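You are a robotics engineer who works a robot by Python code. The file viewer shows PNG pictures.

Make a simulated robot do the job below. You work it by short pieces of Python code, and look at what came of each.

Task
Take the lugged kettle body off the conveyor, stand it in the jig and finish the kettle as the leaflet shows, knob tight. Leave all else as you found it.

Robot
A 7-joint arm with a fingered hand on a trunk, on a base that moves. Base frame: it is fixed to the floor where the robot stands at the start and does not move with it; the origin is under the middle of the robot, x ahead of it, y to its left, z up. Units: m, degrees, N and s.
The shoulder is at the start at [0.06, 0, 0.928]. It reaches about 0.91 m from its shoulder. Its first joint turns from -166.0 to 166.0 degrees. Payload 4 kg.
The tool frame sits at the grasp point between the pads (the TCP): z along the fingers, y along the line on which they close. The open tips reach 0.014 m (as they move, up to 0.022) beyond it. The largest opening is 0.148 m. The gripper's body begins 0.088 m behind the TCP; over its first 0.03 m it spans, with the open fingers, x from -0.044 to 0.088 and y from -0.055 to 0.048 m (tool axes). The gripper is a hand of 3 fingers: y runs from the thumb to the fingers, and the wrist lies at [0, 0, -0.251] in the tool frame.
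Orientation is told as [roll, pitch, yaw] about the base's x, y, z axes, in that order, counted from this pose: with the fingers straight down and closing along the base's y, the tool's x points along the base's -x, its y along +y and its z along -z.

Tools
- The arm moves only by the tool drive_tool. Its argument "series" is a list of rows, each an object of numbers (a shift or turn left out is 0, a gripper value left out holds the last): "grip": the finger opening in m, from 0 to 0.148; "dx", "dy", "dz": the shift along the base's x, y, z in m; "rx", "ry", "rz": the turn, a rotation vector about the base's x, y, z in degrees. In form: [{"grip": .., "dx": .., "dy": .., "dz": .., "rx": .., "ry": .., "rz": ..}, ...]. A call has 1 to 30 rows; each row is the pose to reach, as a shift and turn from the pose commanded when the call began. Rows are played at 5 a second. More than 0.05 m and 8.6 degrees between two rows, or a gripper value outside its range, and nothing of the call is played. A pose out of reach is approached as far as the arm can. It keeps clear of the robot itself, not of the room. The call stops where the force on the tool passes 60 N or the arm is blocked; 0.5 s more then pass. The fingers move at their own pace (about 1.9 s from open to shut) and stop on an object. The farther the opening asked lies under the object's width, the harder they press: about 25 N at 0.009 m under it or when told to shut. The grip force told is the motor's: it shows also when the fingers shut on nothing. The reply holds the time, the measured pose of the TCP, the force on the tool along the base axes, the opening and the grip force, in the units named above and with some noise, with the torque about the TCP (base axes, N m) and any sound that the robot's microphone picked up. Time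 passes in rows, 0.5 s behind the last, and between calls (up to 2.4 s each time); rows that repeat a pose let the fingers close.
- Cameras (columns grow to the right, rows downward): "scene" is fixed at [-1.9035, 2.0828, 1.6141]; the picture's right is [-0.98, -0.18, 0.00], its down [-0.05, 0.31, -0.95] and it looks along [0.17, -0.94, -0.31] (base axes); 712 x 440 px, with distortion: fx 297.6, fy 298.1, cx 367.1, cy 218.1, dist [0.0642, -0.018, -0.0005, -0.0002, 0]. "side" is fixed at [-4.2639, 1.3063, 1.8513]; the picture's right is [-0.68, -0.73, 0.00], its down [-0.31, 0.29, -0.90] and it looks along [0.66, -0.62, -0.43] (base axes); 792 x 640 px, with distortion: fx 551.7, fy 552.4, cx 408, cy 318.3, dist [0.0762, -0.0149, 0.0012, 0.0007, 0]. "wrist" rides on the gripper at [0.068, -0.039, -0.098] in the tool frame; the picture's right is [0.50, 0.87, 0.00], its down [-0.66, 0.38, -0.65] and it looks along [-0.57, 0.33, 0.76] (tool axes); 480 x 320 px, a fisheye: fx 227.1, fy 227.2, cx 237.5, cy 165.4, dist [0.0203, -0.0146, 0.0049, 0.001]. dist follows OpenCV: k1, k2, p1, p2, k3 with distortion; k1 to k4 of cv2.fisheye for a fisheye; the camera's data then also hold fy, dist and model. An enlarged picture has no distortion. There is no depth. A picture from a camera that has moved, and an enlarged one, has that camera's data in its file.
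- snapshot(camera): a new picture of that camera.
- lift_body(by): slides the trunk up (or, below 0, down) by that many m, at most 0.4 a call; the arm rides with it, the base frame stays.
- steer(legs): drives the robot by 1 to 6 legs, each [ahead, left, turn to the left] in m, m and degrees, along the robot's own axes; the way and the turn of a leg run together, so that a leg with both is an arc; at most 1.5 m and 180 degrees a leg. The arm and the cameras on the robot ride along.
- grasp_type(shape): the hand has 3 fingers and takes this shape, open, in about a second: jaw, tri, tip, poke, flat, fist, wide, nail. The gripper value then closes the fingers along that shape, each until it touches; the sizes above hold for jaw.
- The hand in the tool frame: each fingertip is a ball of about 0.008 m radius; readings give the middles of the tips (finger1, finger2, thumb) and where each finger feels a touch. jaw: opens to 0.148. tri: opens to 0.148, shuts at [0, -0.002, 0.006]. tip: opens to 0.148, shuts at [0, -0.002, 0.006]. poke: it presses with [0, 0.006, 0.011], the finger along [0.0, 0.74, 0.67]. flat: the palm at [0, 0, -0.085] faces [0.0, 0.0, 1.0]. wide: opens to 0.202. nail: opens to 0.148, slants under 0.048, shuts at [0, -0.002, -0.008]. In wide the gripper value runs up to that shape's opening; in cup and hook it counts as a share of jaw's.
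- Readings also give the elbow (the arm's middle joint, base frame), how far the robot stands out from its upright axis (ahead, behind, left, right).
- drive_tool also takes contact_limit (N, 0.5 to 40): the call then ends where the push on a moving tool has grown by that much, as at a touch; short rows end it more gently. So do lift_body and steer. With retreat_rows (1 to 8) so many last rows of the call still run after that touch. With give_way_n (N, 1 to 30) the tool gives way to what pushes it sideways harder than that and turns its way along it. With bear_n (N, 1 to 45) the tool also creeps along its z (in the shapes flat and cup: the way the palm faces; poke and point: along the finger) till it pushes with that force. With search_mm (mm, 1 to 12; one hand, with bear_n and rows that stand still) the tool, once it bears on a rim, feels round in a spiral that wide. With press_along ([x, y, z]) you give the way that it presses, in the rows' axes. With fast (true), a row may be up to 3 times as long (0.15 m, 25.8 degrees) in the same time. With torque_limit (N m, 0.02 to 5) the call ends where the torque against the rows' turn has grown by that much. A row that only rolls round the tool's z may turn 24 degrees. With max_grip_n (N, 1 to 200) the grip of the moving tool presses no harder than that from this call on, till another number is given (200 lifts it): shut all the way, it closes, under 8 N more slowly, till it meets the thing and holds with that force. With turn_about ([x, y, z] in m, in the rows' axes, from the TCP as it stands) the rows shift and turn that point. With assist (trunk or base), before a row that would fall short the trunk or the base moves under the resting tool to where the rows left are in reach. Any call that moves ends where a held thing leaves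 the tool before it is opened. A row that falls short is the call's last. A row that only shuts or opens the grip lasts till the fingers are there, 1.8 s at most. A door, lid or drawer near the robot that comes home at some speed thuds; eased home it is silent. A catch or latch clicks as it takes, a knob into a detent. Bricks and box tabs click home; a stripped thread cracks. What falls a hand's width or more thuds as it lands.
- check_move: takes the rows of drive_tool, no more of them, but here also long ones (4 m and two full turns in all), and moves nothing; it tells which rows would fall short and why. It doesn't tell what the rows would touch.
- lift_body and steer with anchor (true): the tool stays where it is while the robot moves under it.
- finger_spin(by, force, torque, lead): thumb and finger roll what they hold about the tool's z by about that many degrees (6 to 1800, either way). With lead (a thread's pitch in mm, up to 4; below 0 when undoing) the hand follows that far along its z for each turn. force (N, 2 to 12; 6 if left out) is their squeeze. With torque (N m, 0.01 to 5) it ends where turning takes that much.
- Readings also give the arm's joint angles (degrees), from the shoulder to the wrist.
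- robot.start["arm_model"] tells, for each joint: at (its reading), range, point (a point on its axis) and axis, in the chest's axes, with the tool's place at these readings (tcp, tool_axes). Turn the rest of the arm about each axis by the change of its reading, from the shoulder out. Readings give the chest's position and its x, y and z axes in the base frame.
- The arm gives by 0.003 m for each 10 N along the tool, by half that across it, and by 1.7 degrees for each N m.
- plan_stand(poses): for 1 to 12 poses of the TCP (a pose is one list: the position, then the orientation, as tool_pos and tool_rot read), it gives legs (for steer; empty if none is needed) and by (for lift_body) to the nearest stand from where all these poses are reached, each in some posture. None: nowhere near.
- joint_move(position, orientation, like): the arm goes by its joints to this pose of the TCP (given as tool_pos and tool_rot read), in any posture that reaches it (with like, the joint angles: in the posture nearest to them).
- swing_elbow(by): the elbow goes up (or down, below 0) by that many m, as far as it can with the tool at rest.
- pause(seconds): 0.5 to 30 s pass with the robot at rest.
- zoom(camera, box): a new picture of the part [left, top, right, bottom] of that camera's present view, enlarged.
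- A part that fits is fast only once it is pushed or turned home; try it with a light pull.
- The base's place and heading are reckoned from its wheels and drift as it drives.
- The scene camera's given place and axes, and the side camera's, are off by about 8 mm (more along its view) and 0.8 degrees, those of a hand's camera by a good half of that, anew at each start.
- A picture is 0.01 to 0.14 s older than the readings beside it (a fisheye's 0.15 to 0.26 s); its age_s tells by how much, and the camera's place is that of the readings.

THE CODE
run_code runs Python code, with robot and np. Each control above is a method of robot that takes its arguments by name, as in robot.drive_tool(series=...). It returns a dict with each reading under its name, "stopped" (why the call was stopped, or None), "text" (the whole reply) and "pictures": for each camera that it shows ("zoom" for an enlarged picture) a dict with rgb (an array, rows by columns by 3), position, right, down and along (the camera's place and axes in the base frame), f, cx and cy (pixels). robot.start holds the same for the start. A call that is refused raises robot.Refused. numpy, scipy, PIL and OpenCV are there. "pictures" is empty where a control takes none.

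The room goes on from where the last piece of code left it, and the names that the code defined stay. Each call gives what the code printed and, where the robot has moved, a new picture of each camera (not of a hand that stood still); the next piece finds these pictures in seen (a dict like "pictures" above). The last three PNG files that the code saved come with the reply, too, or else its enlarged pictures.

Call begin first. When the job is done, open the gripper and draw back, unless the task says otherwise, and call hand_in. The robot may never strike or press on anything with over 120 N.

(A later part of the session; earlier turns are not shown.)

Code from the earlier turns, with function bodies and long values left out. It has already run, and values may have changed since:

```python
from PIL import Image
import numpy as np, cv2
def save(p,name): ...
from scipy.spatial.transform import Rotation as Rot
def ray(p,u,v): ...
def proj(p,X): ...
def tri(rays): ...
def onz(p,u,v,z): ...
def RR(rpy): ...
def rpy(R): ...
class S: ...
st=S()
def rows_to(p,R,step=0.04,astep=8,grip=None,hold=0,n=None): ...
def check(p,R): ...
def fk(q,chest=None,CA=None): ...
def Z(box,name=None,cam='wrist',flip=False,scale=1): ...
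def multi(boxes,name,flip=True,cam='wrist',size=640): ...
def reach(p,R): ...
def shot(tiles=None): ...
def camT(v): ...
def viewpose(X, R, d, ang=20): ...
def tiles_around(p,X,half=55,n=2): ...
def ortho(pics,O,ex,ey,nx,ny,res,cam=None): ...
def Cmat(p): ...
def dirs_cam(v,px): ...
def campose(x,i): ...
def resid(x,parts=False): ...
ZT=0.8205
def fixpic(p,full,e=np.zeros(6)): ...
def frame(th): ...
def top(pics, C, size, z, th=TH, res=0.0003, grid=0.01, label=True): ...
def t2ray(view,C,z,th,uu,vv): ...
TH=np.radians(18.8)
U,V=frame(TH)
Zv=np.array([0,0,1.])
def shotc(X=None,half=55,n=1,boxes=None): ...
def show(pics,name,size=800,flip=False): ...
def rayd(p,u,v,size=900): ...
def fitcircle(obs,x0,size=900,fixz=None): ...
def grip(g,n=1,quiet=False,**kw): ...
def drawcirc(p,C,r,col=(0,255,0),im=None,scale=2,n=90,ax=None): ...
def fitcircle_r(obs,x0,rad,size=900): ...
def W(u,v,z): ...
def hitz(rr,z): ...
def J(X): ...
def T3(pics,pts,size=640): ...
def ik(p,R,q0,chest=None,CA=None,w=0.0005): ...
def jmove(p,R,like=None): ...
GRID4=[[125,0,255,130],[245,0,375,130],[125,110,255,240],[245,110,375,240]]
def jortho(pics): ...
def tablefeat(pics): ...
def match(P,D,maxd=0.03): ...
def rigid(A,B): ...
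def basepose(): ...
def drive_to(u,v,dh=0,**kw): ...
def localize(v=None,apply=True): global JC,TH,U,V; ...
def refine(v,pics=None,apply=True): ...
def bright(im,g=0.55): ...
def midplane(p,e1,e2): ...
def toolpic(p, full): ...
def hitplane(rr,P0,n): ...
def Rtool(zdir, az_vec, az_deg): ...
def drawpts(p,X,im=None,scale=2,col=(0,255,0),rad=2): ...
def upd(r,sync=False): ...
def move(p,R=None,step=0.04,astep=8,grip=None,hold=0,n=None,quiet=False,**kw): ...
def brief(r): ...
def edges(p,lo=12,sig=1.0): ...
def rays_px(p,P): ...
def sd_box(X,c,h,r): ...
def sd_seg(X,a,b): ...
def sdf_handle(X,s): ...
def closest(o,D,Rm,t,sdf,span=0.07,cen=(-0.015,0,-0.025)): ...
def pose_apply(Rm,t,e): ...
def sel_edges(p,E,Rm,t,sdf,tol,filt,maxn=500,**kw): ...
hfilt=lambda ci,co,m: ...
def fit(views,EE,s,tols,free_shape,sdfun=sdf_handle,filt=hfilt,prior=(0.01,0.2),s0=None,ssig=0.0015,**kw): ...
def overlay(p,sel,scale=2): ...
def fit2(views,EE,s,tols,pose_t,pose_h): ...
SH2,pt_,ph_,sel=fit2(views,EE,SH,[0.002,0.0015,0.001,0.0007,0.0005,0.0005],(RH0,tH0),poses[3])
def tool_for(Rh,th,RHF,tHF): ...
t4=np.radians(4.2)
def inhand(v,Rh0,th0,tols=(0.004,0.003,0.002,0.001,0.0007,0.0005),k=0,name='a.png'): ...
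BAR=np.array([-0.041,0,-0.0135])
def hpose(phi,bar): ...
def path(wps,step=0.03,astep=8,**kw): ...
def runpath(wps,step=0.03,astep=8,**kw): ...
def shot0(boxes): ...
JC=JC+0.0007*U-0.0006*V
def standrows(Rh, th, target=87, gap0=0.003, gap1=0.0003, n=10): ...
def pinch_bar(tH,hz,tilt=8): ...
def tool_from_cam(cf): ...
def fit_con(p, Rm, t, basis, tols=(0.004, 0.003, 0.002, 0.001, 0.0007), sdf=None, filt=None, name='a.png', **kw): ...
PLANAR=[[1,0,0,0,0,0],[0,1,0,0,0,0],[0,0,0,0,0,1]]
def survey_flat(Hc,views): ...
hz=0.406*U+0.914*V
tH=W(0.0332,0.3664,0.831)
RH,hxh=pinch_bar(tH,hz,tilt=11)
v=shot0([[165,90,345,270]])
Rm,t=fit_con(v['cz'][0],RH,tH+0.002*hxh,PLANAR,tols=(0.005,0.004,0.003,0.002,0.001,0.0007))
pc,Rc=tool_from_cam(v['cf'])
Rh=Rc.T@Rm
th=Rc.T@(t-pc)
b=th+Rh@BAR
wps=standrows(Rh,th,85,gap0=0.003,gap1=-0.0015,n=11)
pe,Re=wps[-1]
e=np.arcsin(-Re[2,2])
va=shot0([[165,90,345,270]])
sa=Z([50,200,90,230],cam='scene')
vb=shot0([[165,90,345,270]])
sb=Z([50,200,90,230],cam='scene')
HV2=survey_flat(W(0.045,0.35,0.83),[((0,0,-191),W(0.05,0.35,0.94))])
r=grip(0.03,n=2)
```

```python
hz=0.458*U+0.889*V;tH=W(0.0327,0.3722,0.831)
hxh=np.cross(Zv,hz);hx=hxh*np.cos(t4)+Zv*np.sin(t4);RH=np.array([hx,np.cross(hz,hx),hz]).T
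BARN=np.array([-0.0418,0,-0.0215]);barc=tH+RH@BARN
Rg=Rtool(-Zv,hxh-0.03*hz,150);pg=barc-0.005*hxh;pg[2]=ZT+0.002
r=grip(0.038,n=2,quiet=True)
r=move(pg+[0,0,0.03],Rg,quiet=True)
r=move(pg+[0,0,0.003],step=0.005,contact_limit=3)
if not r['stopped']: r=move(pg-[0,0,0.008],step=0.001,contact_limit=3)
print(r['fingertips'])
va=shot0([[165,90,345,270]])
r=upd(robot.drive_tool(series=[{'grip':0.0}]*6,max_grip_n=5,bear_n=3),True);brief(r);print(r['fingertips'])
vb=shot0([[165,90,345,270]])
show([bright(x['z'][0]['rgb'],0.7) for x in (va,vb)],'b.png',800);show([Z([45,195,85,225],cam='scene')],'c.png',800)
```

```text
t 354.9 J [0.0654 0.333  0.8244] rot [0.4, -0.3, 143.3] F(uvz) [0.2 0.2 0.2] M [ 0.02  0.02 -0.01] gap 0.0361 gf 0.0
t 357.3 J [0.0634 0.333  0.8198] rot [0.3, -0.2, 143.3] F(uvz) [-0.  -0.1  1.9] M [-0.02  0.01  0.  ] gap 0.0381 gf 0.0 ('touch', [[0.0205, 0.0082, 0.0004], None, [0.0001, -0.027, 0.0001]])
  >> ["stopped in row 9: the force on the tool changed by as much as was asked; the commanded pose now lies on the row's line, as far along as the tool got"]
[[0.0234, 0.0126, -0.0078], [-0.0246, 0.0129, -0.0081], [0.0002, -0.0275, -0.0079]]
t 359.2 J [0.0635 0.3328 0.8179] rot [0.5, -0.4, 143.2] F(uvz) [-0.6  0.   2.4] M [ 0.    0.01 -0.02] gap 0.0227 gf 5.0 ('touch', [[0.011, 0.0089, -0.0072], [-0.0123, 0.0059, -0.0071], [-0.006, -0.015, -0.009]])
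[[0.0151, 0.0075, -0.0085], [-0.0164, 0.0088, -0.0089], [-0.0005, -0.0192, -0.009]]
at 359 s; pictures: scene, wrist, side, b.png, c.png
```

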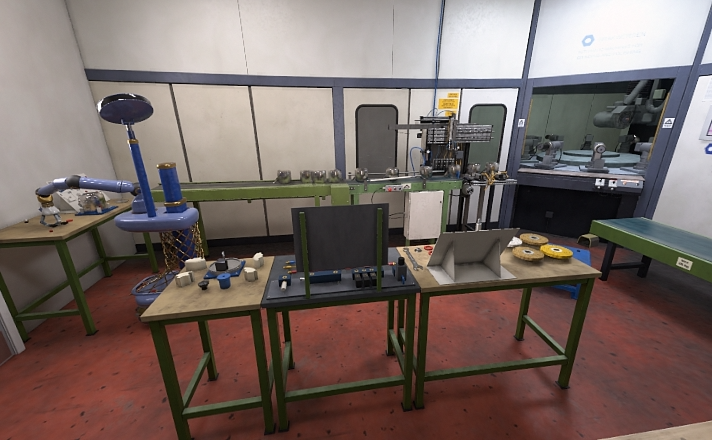

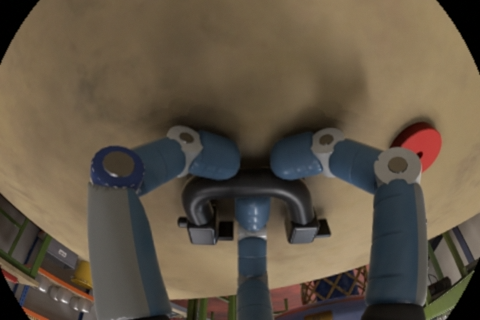

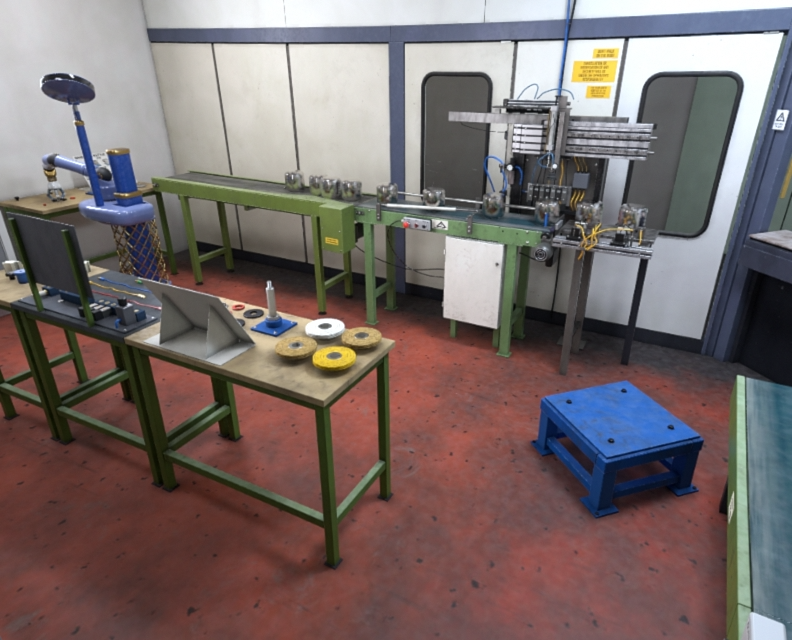

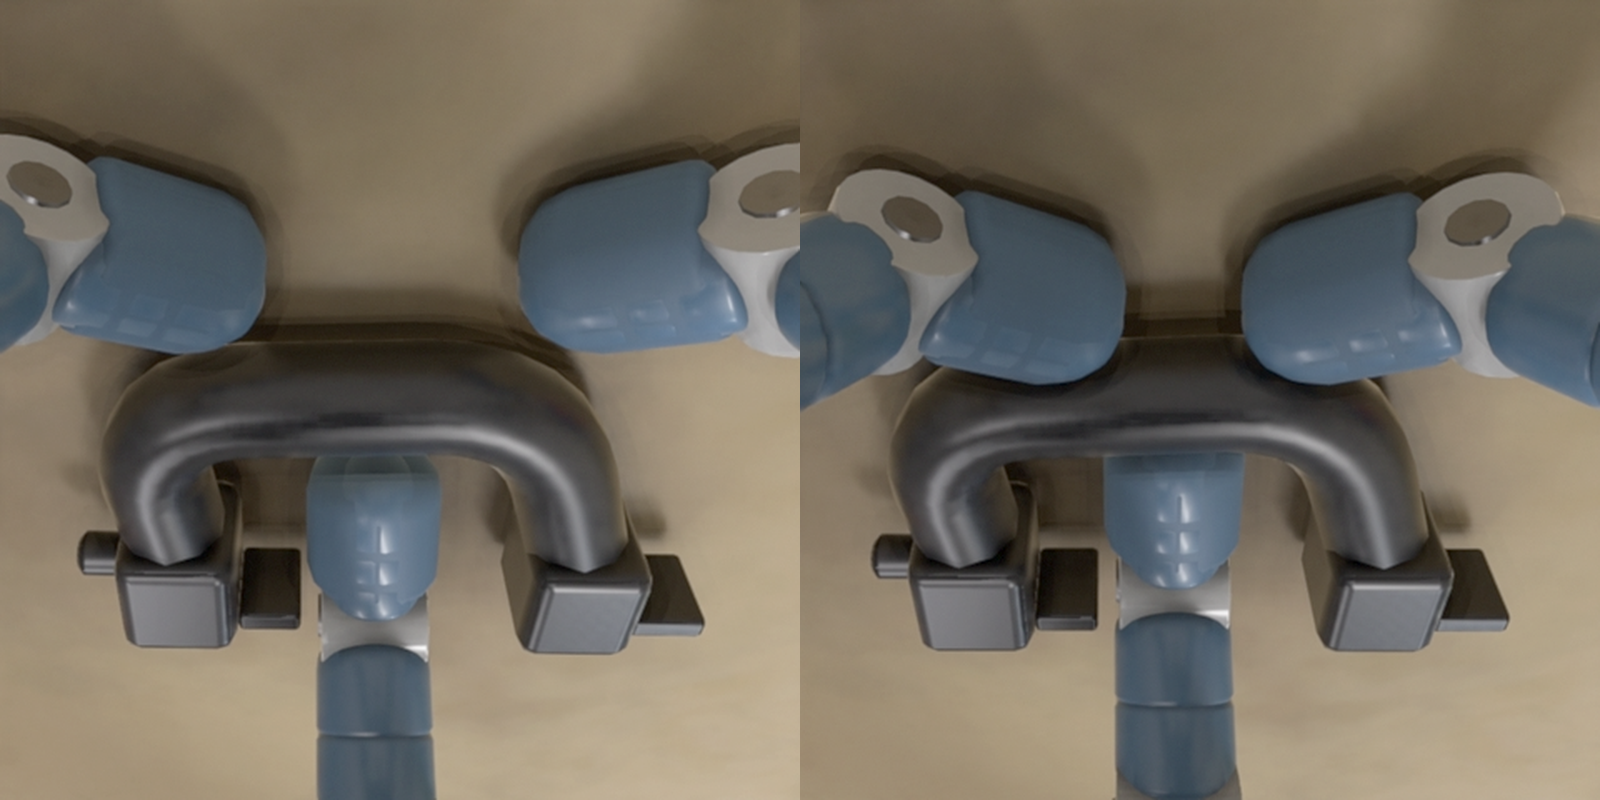

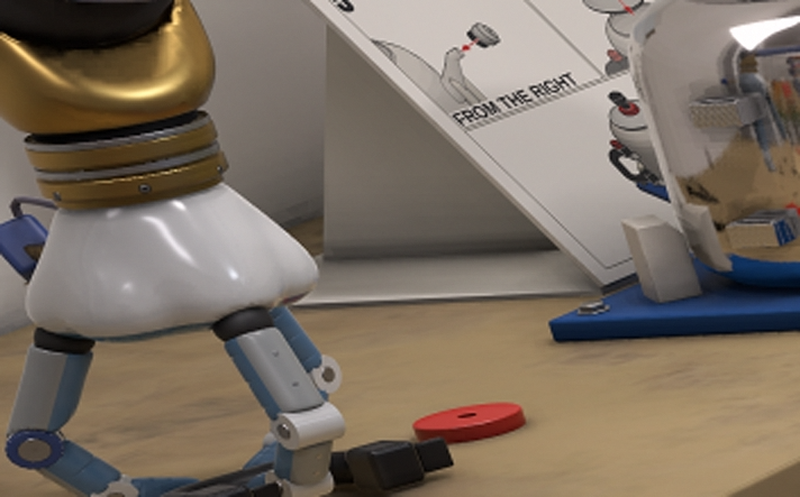

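```python
Dc=W(0.0315,0.2388,0.8265)
vd=shot0([[385,110,455,180]])
Image.fromarray(np.hstack([bright(top(pics,Dc,0.07,0.8265,th=TH,res=0.00014,grid=0.005),0.7) for pics in (HV2[0]['cz'],vd['cz'])])).save('b.png')
Rm,t=fit_con(vb['cz'][0],RH,tH,PLANAR+[[0,0,1,0,0,0]],tols=(0.005,0.004,0.003,0.002,0.001,0.0007));print((t-tH)@RH,np.degrees(Rot.from_matrix(RH.T@Rm).as_rotvec()))
pc,Rc=tool_from_cam(vb['cf']);Rh=Rc.T@Rm;th=Rc.T@(t-pc);b=th+Rh@BARN;print('bar in tool',b,'r',b@[-0.866,0.5,0],J(pc))
```

```text
n 500 mad 0.186
[-0.0018 -0.0001  0.0005] [0.0521 0.71   0.    ]
bar in tool [-0.0027  0.0014 -0.0077] r 0.0030656842545727613 [0.0648 0.3325 0.8199]
at 359 s; pictures: b.png, a.png
```

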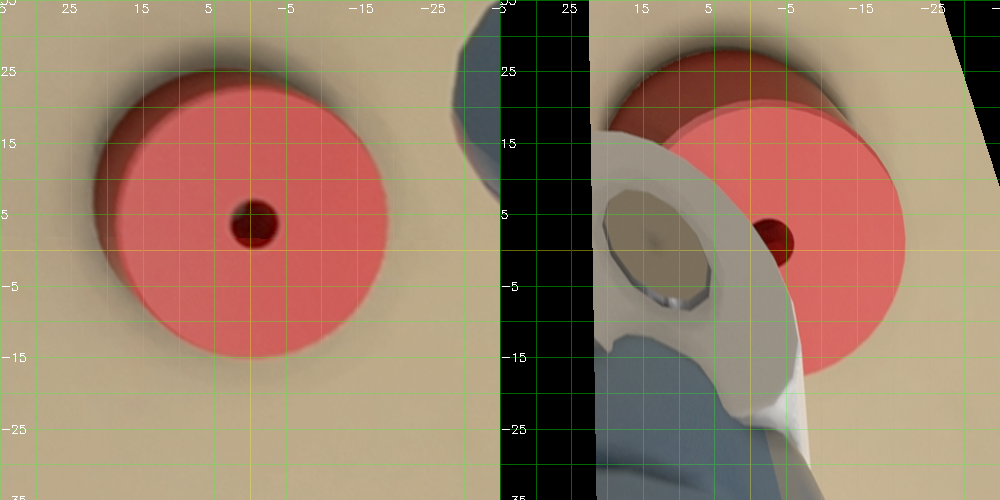

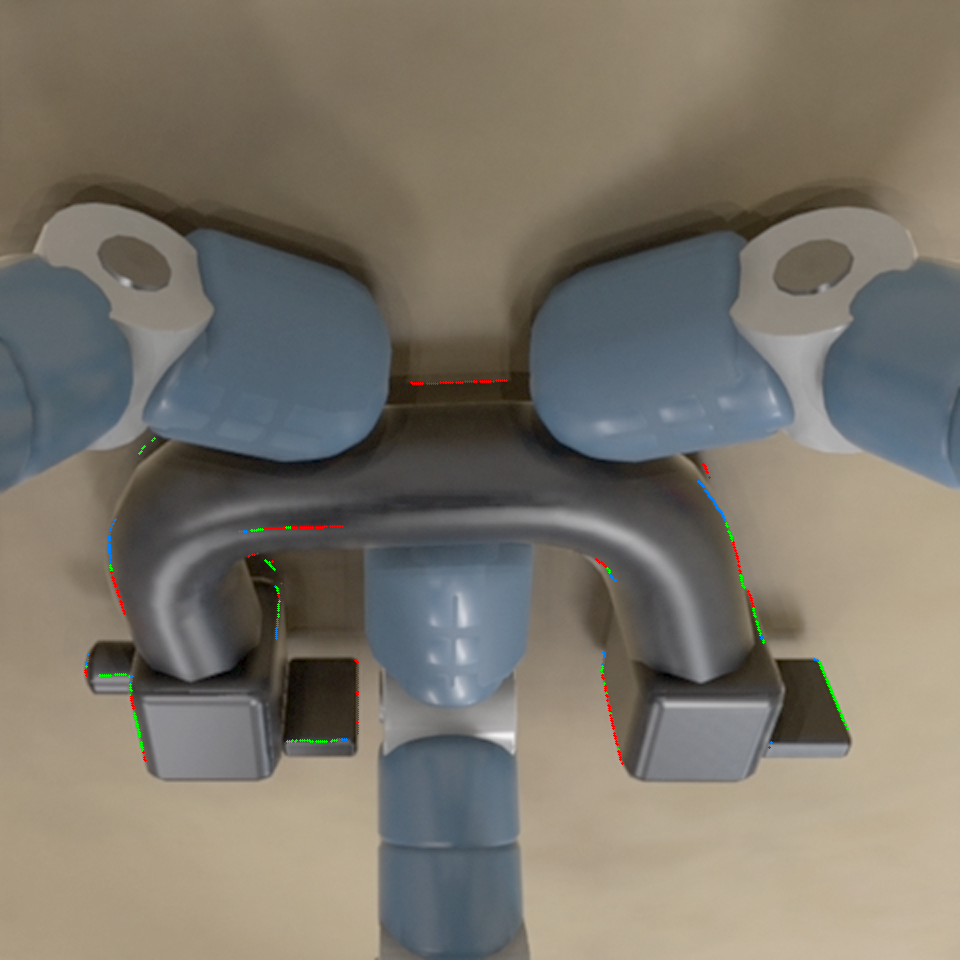

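```python
Dc=W(0.0355,0.2385,0.827)
Rn=Rtool(-Zv,-U-0.03*V,150);pn=Dc+(0.016+0.005)*U;pn[2]=0.838
r=move(st.p+[0,0,0.018],step=0.008)
r=runpath([(pn,Rn)],step=0.025,astep=6)
va=shot0([[165,90,345,270]])
if not r['stopped']:
    r=move(st.p-[0,0,0.016],step=0.002,contact_limit=2)
vb=shot0([[165,90,345,270]])
show([bright(x['z'][0]['rgb'],0.7) for x in (va,vb)],'b.png',700)
```

```text
t 360.3 J [0.0648 0.3324 0.8355] rot [0.3, -0.2, 143.4] F(uvz) [ 0.2  0.3 -1.1] M [ 0.   -0.02  0.01] gap 0.0214 gf 3.0 ('touch', [[0.0094, 0.0093, -0.0088], [-0.0114, 0.0059, -0.0083], [-0.0058, -0.0153, -0.008]])
t 361.8 J [0.0578 0.238  0.8377] rot [-0.1, 0.2, 170.7] F(uvz) [ 0.4 -0.4 -0.3] M [ 0.03 -0.02  0.01] gap 0.0216 gf 4.8 ('touch', [[0.0089, 0.009, -0.0091], [-0.0105, 0.0053, -0.0087], [-0.006, -0.0152, -0.0096]])
t 363.8 J [0.0576 0.238  0.8257] rot [-0.1, 0.2, 170.7] F(uvz) [0.4 0.5 0.1] M [0.03 0.01 0.  ] gap 0.0219 gf 5.0 ('touch', [[0.0094, 0.0097, -0.0082], [-0.0118, 0.0061, -0.0078], [-0.0061, -0.015, -0.0093]])
  >> ["stopped in row 8: the force on the tool changed by as much as was asked; the commanded pose now lies on the row's line, as far along as the tool got"]
at 364 s; pictures: scene, wrist, side, b.png
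```

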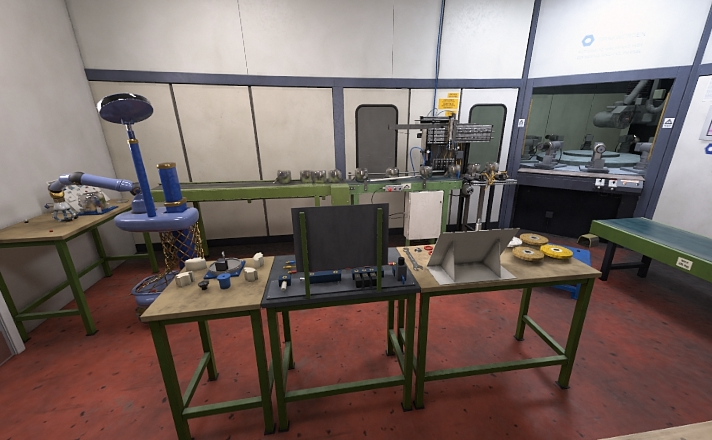

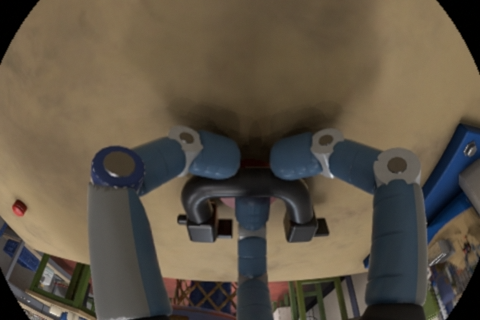

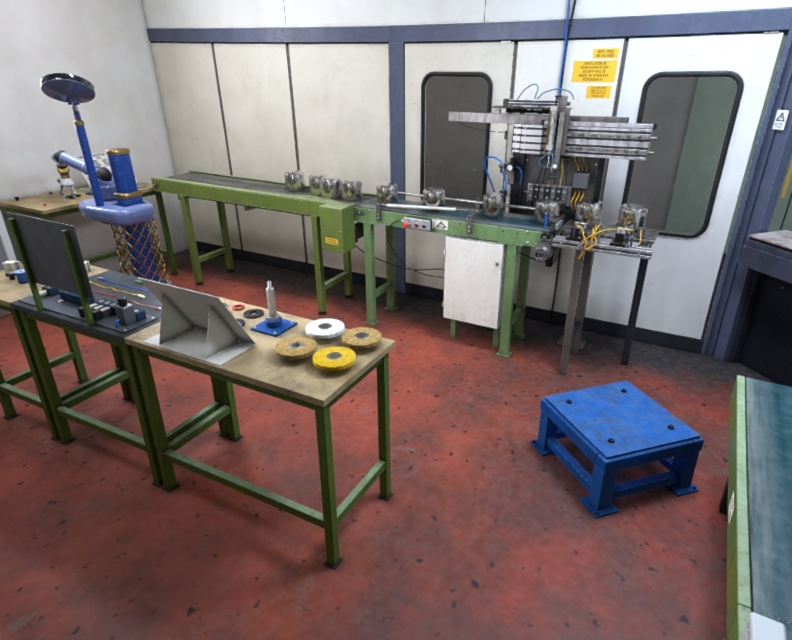

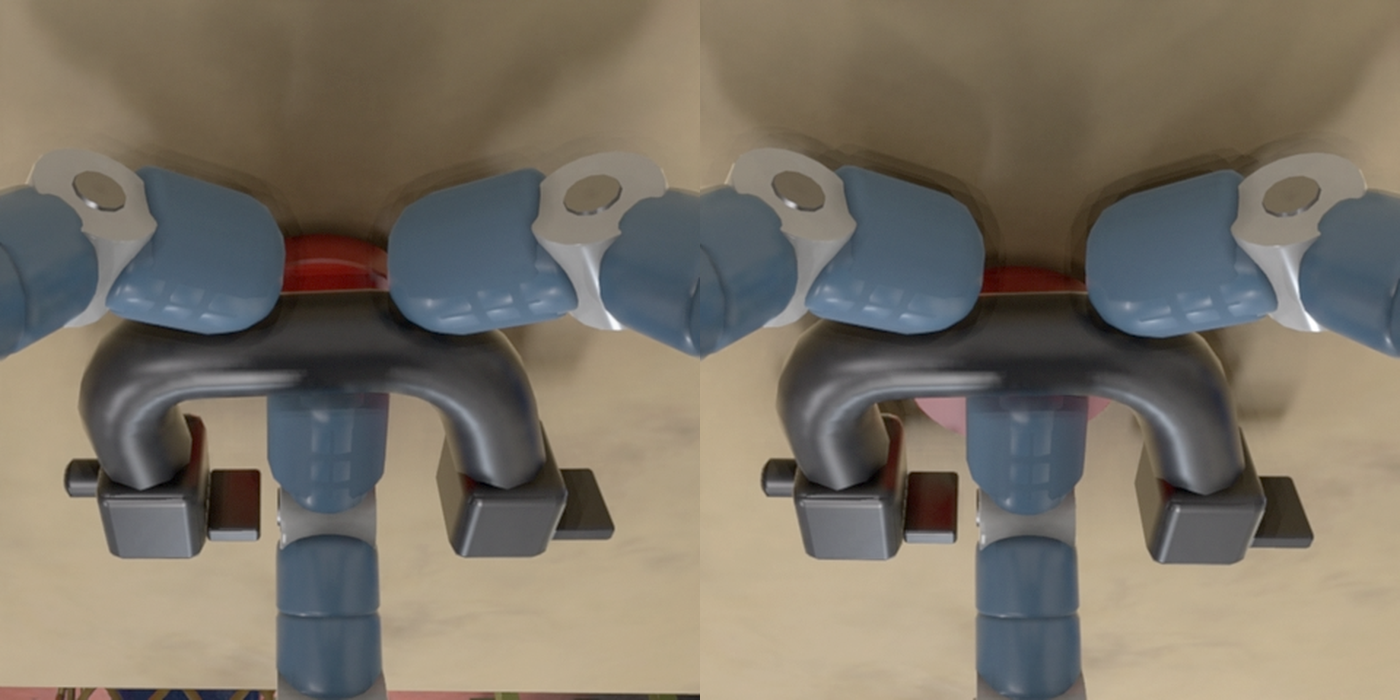

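```python
r=grip(0.03,n=2)
r=move(st.p+[0,0,0.04],step=0.008,quiet=True)
r=move(W(0.05,0.24,0.94),RR([0,0,-191]),quiet=True)
r=upd(robot.grasp_type(shape='jaw'))
Hc=W(0.03,0.24,0.83)
HV2=survey_flat(Hc,[((0,0,-191),W(0.05,0.24,0.94)),((0,0,-101),W(0.03,0.26,0.94))])
```

```text
t 365.0 J [0.0576 0.238  0.8259] rot [-0.1, 0.2, 170.7] F(uvz) [0.  0.1 0.3] M [ 0.03 -0.02  0.  ] gap 0.0289 gf 0.0
[[0.0181, 0.0097, -0.0094], [-0.0201, 0.0104, -0.0083], [0.0006, -0.0221, -0.0092]] []
refine 534 [-0.13  0.81 -0.4 ] [ 0.02 -0.   -0.06]
refine 620 [-0.63 -0.64 -0.26] [-0.03  0.04  0.03]
at 373 s; pictures: scene, wrist, side, b.png
```

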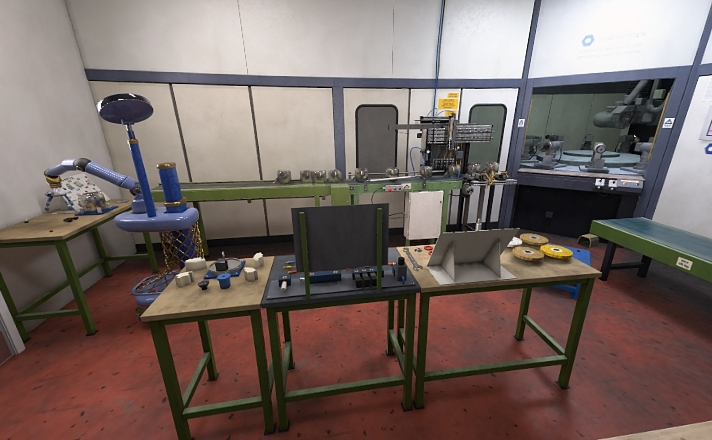

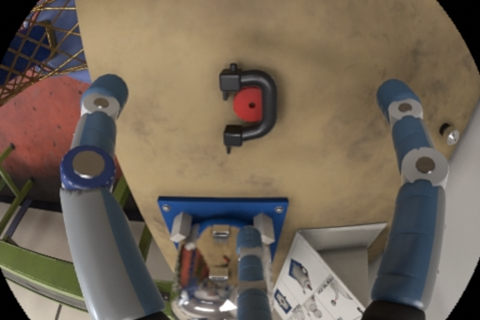

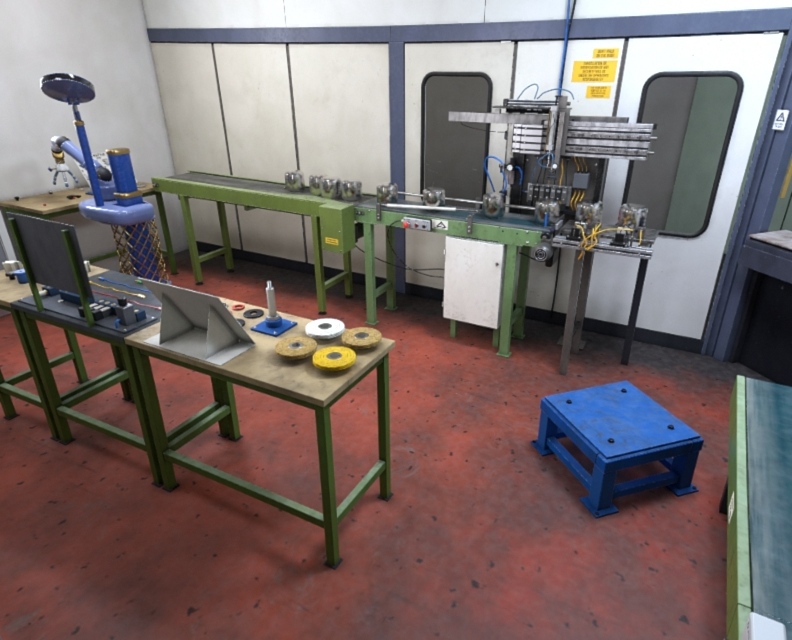

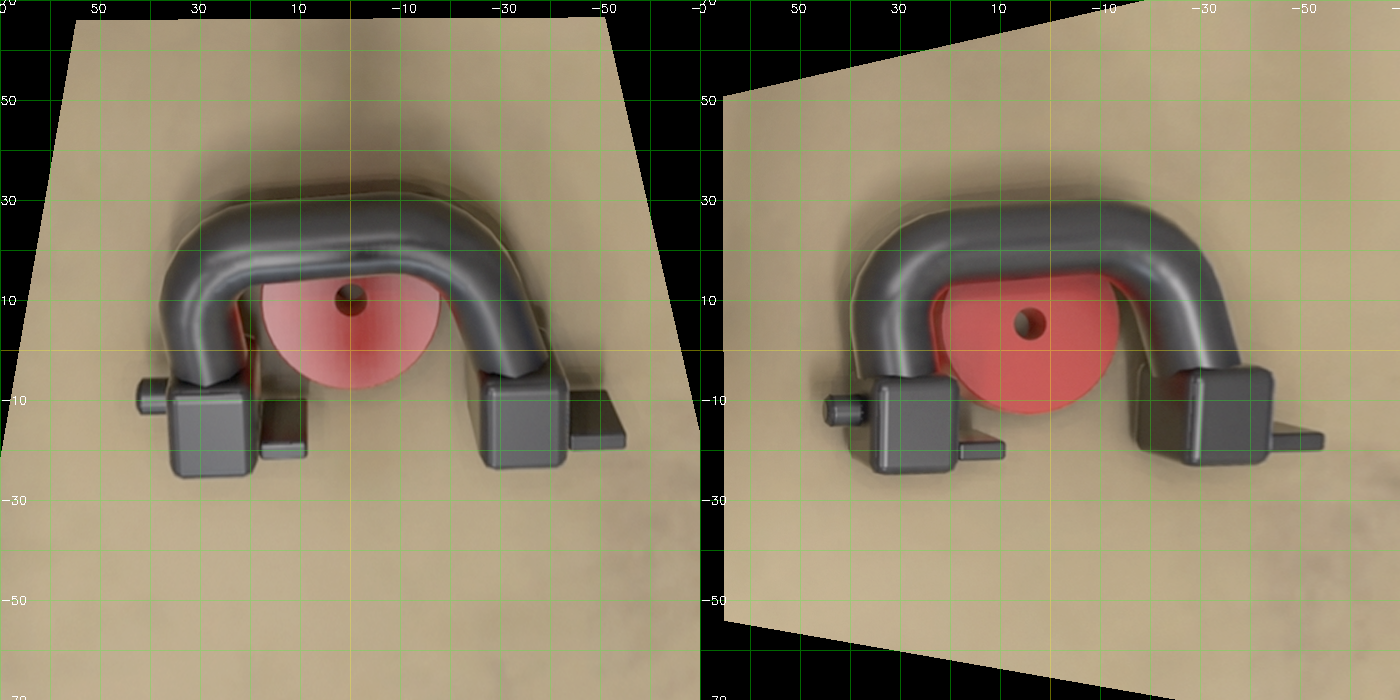

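```python
r=move(W(-0.01,0.27,0.97),RR([0,0,-150]),quiet=True)
r=drive_to(-0.54,0.30)
r=move(W(0.03,0.26,0.97),RR([0,0,-101]),quiet=True)
v=localize()
r=move(W(0.05,0.24,0.95),RR([0,0,-191]),quiet=True);vv=shotc(boxes=GRID4);e_=refine(vv)
JC=JC-np.r_[e_[:2],0]/2
r=upd(robot.grasp_type(shape='nail'));r=grip(0.034,n=2,quiet=True)
hz=-0.028*U+0.9996*V;hxh=np.cross(Zv,hz);ti=np.radians(-4.8)
hx=hxh*np.cos(ti)+Zv*np.sin(ti);RH=np.array([hx,np.cross(hz,hx),hz]).T;tH=W(0.0097,0.2593,0.831)
barc=tH+RH@BARN;print(J(barc))
t9=np.radians(22);zg=-Zv*np.cos(t9)+hxh*np.sin(t9);Rg=Rtool(zg,hxh-0.03*hz,150)
pg=barc-Rg@np.array([-0.866*0.005,0.5*0.005,-0.0085]);print(J(pg),reach(pg-0.03*zg,Rg))
r=move(pg-0.035*zg,Rg,quiet=True)
r=move(pg-0.006*zg,step=0.006,contact_limit=3)
if not r['stopped']: r=move(pg+0.004*zg,step=0.001,contact_limit=3)
va=shot0([[165,90,345,270]])
im=drawpts(va['cz'][0],[tH+RH@[x_,0,z_] for x_,z_ in SH2[14:].reshape(-1,2)]);show([bright(im,0.7)],'a.png',800)
```

```text
t 375.8 J [0.0434 0.238  0.9714] rot [-0.3, 0.4, -149.8] F(uvz) [ 0.1 -0.  -0.2] M [-0.   -0.01  0.02] gap 0.1469 gf 0.1
base (array([-0.5356,  0.3007]), np.float64(0.04848787981771352))
loc 727 [0.0036 0.1306] [-1.8248 -0.2931] -0.056 1.0038
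refine 541 [1.16 1.96 0.  ] [0.04 0.04 0.02]
[0.0519 0.239  0.8345]
[0.0534 0.2392 0.8247] (True, 'every row is in reach')
t 388.0 J [0.0553 0.2404 0.8301] rot [10.8, -19.4, 170.8] F(uvz) [0.5 0.2 0. ] M [0.   0.   0.04] gap 0.0339 gf 0.1
t 390.1 J [0.0529 0.2401 0.826 ] rot [10.8, -19.3, 170.8] F(uvz) [-0.6  0.1  1.8] M [-0.07 -0.04  0.  ] gap 0.0339 gf 0.0 ('touch', [[0.0266, 0.0102, -0.0006], None, [0.0049, -0.027, -0.0017]])
  >> ["stopped in row 8: the force on the tool changed by as much as was asked; the commanded pose now lies on the row's line, as far along as the tool got"]
at 390 s; pictures: scene, wrist, side, a.png
```

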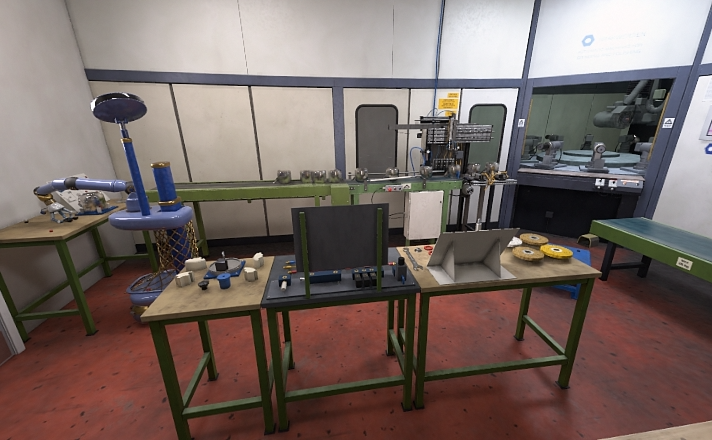

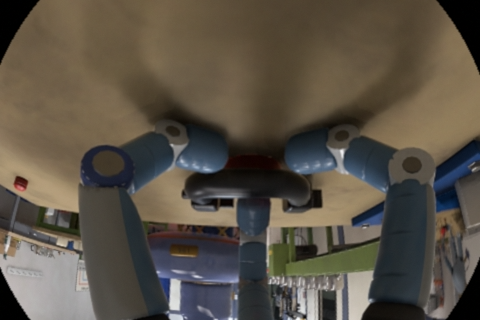

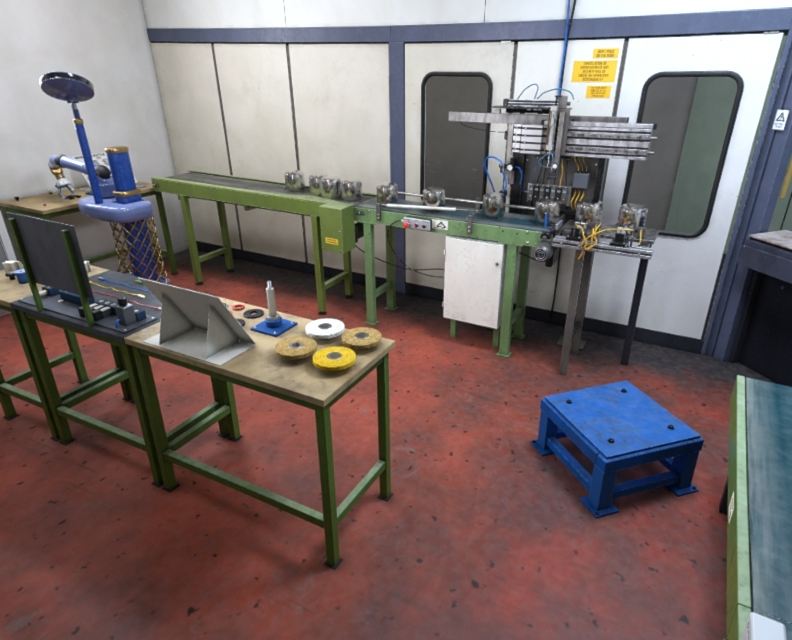

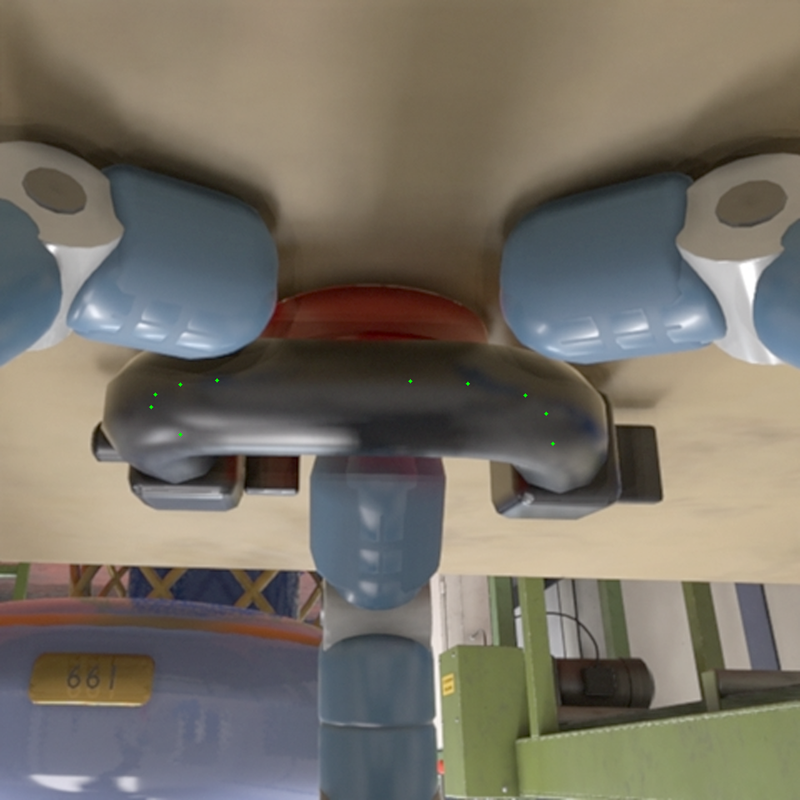

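```python
r=upd(robot.drive_tool(series=[{'grip':0.0}]*6,max_grip_n=5,bear_n=3),True);brief(r);print(r['fingertips'])
vb=shot0([[165,90,345,270]]);pgr=np.array(r['tool_pos']);Rgr=RR(r['tool_rot'])
r=move(st.p+[0,0,0.014],step=0.007,hold=3);print(r['fingertips'])
vc=shot0([[165,90,345,270]])
show([bright(x['z'][0]['rgb'],0.7) for x in (vb,vc)],'b.png',700)
```

```text
t 392.9 J [0.0519 0.2392 0.8233] rot [10.8, -19.3, 170.8] F(uvz) [ 0.3 -0.1  2.9] M [-0.05  0.02  0.  ] gap 0.0224 gf 4.7 ('touch', [[0.0121, 0.0073, -0.0072], [-0.0114, 0.0045, -0.0098], [-0.0032, -0.0164, -0.0093]])
[[0.0133, 0.0073, -0.01], [-0.0158, 0.0085, -0.0088], [-0.0003, -0.018, -0.0094]]
t 394.2 J [0.053  0.2396 0.8354] rot [10.8, -19.3, 170.8] F(uvz) [-0.1  0.3 -0.4] M [ 0.02  0.02 -0.03] gap 0.0214 gf 5.0 ('touch', [[0.0082, 0.0093, -0.0096], [-0.0116, 0.0062, -0.0093], [-0.0061, -0.0152, -0.0104]])
[[0.0137, 0.0078, -0.0089], [-0.0154, 0.0093, -0.008], [-0.0005, -0.0179, -0.0084]]
at 394 s; pictures: scene, wrist, side, b.png
```

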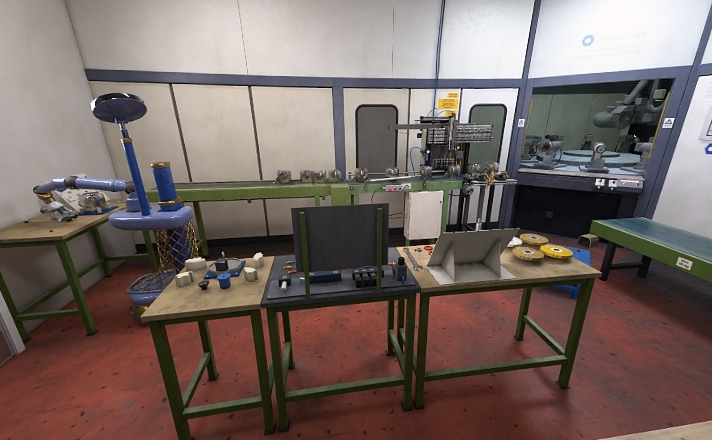

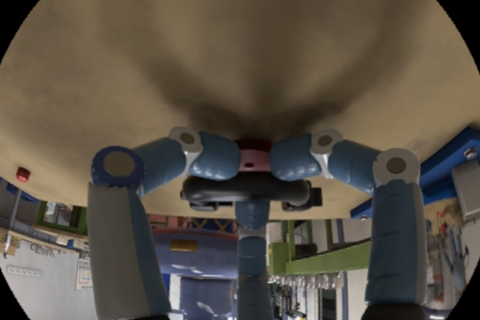

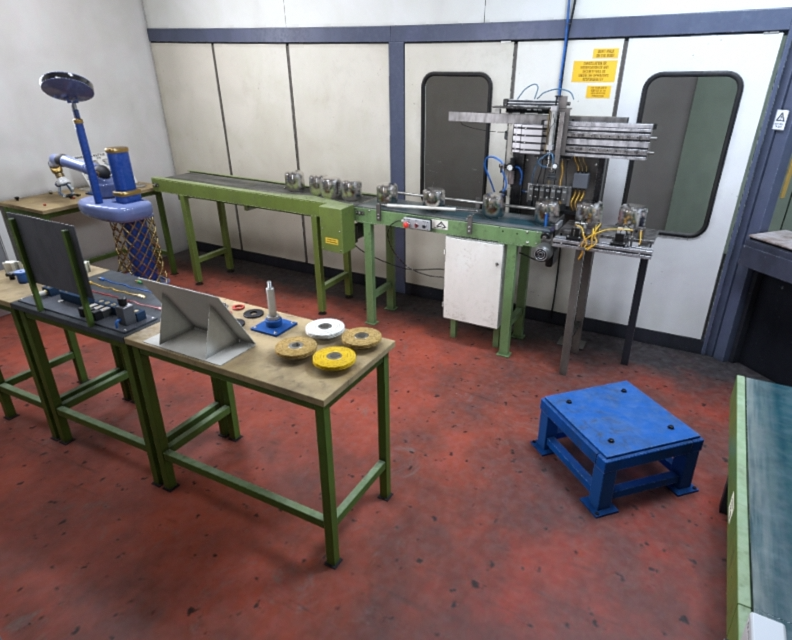

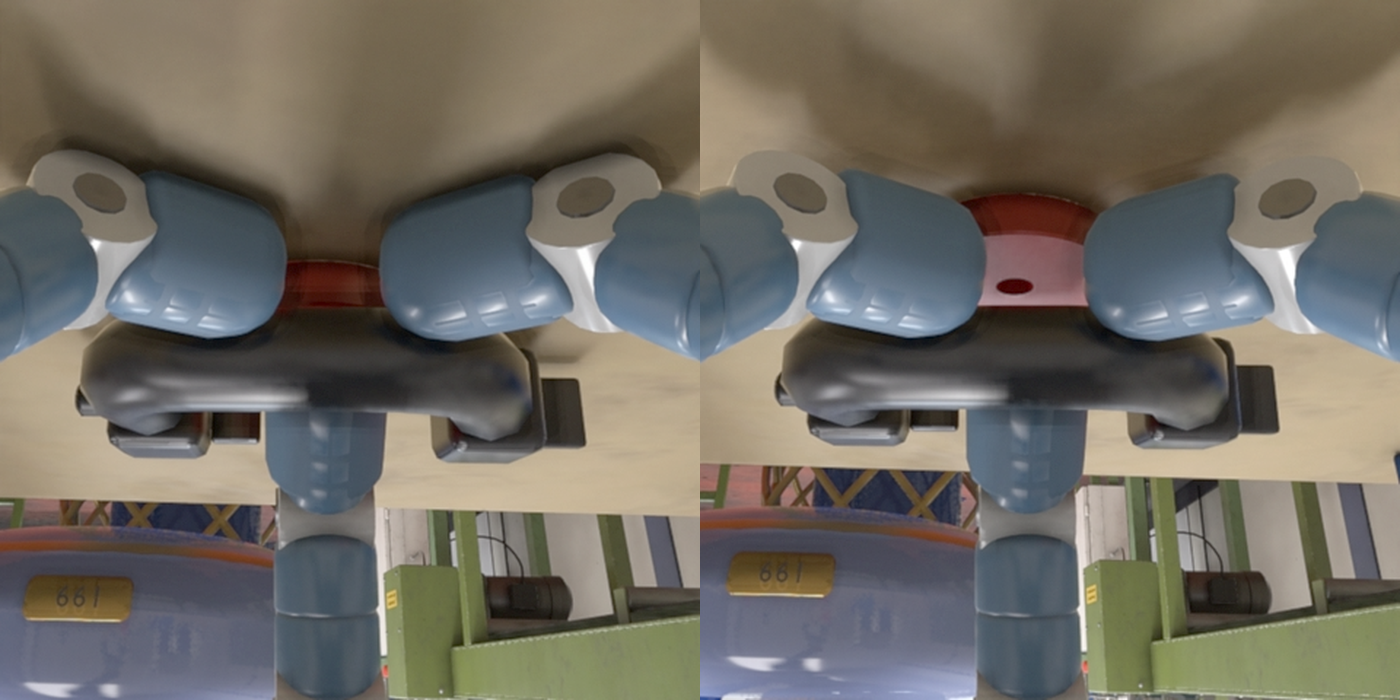

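```python
Rh=Rot.from_rotvec(np.array([0.5,0.866,0])*0,degrees=True).as_matrix()@Rgr.T@RH
th=np.array([-0.866*0.005,0.5*0.005,-0.0105])-Rh@BARN
def hposeN(phi,bar):
    f=np.radians(phi);hx=-U*np.cos(f)-Zv*np.sin(f);RHx=np.array([hx,np.cross(V,hx),V]).T
    return tool_for(Rh,th,RHx,np.array(bar)-RHx@BARN)
pf,Rf=hposeN(89,W(0.03,0.345,ZT+0.046+0.007));print(J(pf),np.degrees(np.arcsin(-Rf[2,2])))
r=runpath([hposeN(20,W(0.045,0.29,ZT+0.045)),hposeN(45,W(0.035,0.335,ZT+0.054)),(pf,Rf)],step=0.02,astep=7)
va=shot0([[165,90,345,270]])
if not r['stopped']:
    r=move(st.p-[0,0,0.011],step=0.001,contact_limit=1.2);print(r['joint angles'],r['fingertips'])
vb=shot0([[165,90,345,270]])
show([bright(x['z'][0]['rgb'],0.7) for x in (va,vb)],'b.png',700)
show([Z([50,200,90,230],cam='scene'),Z([30,175,75,210],cam='side')],'c.png',700)
```

```text
[0.0416 0.3452 0.873 ] 27.814994927096546
t 398.0 J [0.0423 0.3452 0.873 ] rot [-42.2, 51.3, 149.7] F(uvz) [ 0.5  0.5 -0.3] M [ 0.03 -0.02 -0.01] gap 0.0214 gf 5.1 ('touch', [[0.0081, 0.009, -0.01], [-0.0114, 0.0064, -0.0098], [-0.0066, -0.0155, -0.0095]])
t 400.4 J [0.0424 0.3457 0.8648] rot [-42.0, 51.3, 149.7] F(uvz) [-0.1  0.3  1. ] M [0.05 0.02 0.03] gap 0.0212 gf 3.8 ('touch', [[0.0081, 0.0077, -0.0104], [-0.0116, 0.0063, -0.0088], [-0.006, -0.0147, -0.0103]])
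  >> ["stopped in row 10: the force on the tool changed by as much as was asked; the commanded pose now lies on the row's line, as far along as the tool got"]
[17.1, 45.5, 27.3, 135.6, 12.6, -62.7, 96.5] [[0.0137, 0.0078, -0.0089], [-0.0158, 0.0093, -0.0077], [-0.0005, -0.0179, -0.0084]]
at 400 s; pictures: scene, wrist, side, b.png, c.png
```

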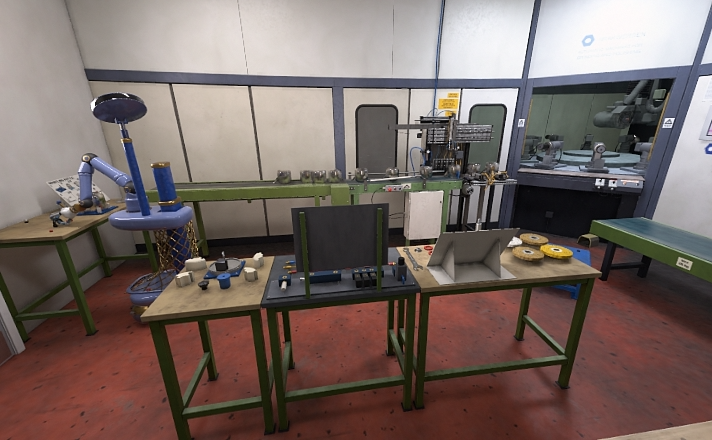

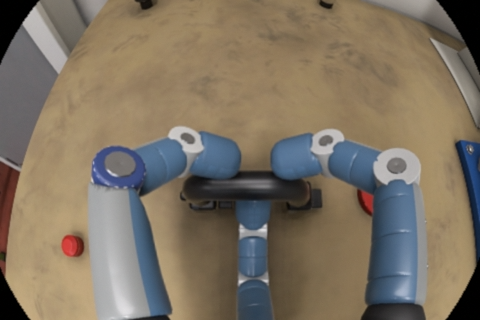

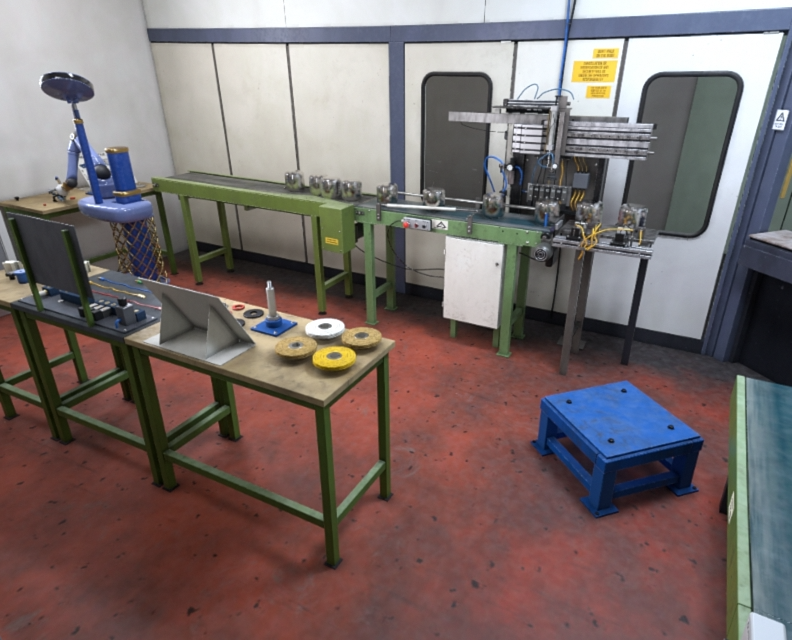

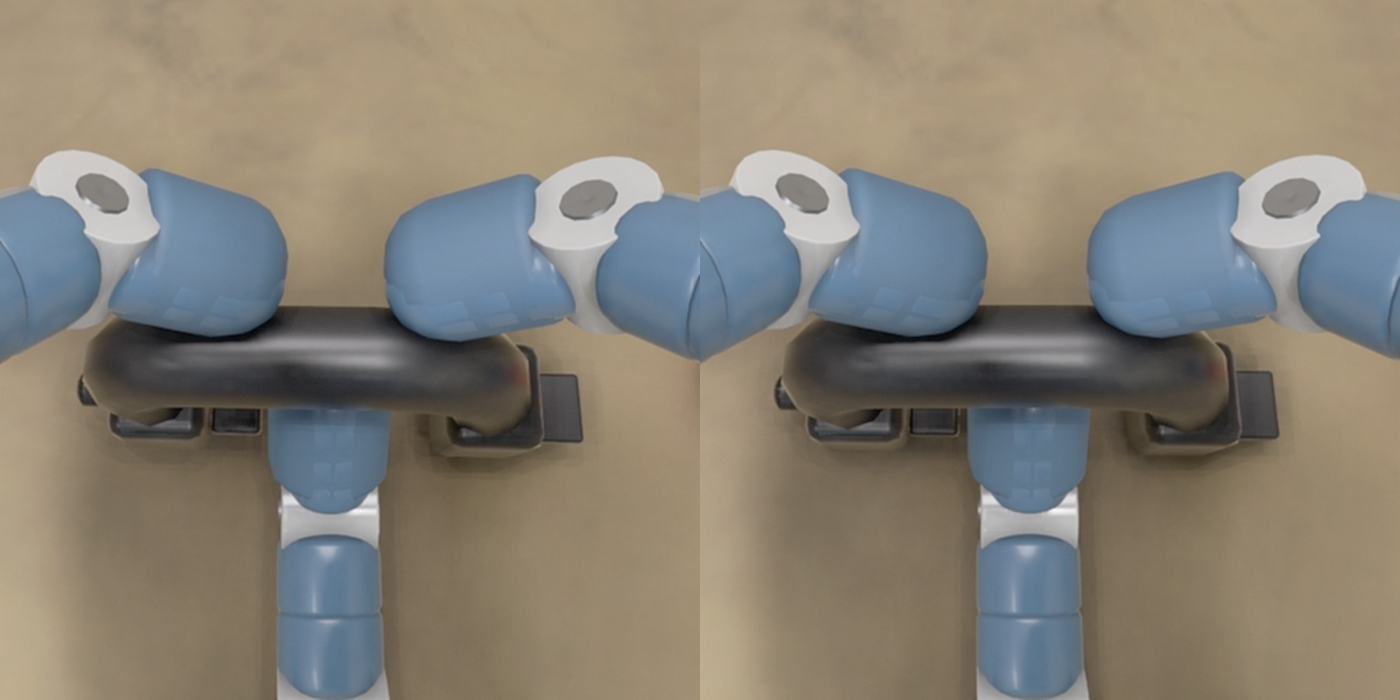

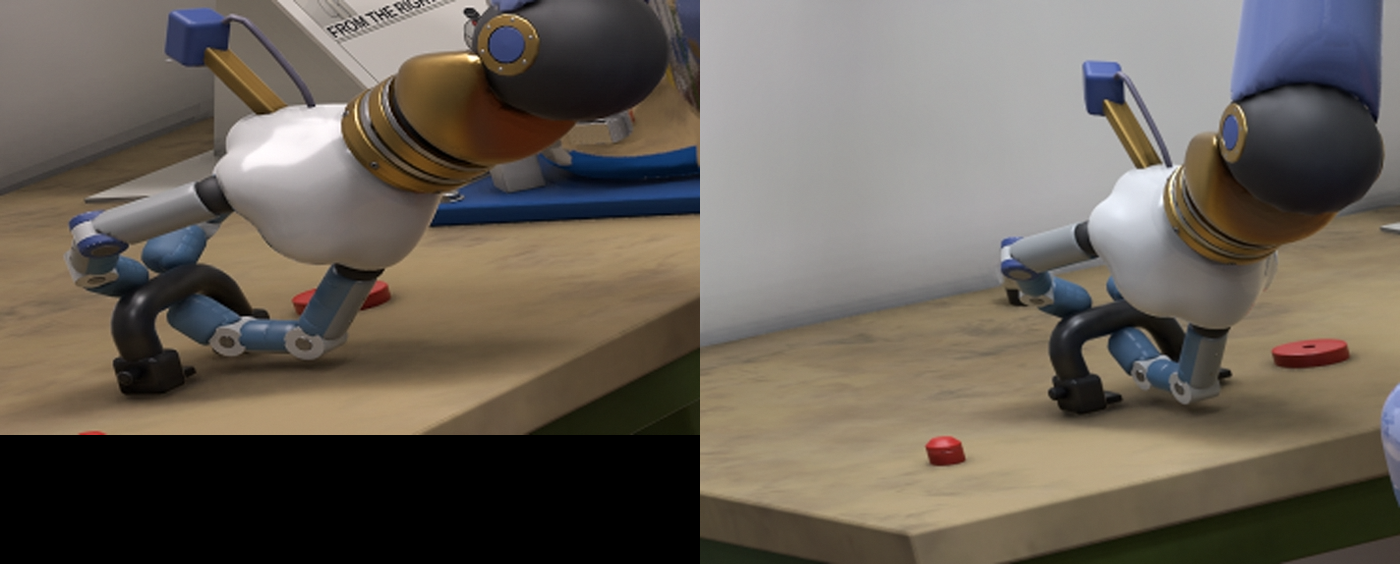

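```python
import inspect
print(J(st.p), rpy(st.R))
print(Rh,th)
print(SH2)
print(st.last['text'])
```

```text
[0.0416 0.3452 0.8648] [-41.6154  51.3806 150.2634]
[[-0.7884 -0.3979 -0.4692]
 [ 0.4183  0.2126 -0.8831]
 [ 0.4511 -0.8925 -0.0012]] [-0.0474  0.001   0.0083]
[-0.0056  0.0099  0.0103  0.0085  0.0028 -0.0623  0.002   0.0074  0.0103
  0.0123 -0.0077  0.0033  0.0243  0.0074 -0.0119  0.0088 -0.0273  0.0115
 -0.0331  0.0101 -0.0381  0.0059 -0.0403  0.0007 -0.042  -0.0254 -0.0417
 -0.0333 -0.0372 -0.0423 -0.0287 -0.0476 -0.0121 -0.0532]
time: 400.4
tool_pos: [0.709, 0.3181, 0.8648]
tool_rot: [-42.0, 51.3, 149.7]
force: [-0.2, 0.3, 1.0]
moment: [0.04, 0.03, 0.03]
finger_gap: 0.0212
grasp_force: 3.8
shape: nail
fingertips: [[0.0137, 0.0078, -0.0089], [-0.0158, 0.0093, -0.0077], [-0.0005, -0.0179, -0.0084]]
touch: [[0.0081, 0.0077, -0.0104], [-0.0116, 0.0063, -0.0088], [-0.006, -0.0147, -0.0103]]
joint angles: [17.1, 45.5, 27.3, 135.6, 12.6, -62.7, 96.5]
elbow: [0.4899, 0.1283, 1.286]
joints allow a turn about the tool's z of: [160.0, -360.0]
trunk travel left (down, up): [-0.509, 0.081]
robot x, y, heading: [0.1756, 0.0881, 19.0]
stands out: [0.594, 0.353, 0.356, 0.29]
chest position: [0.1723, 0.0851, 1.0734]
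chest axes: [[0.9462, 0.3236, -0.0001], [-0.3236, 0.9462, 0.0], [0.0001, 0.0001, 1.0]]
stopped in row 10: the force on the tool changed by as much as was asked; the commanded pose now lies on the row's line, as far along as the tool got
at 400 s; pictures: none, as the robot has not moved
```

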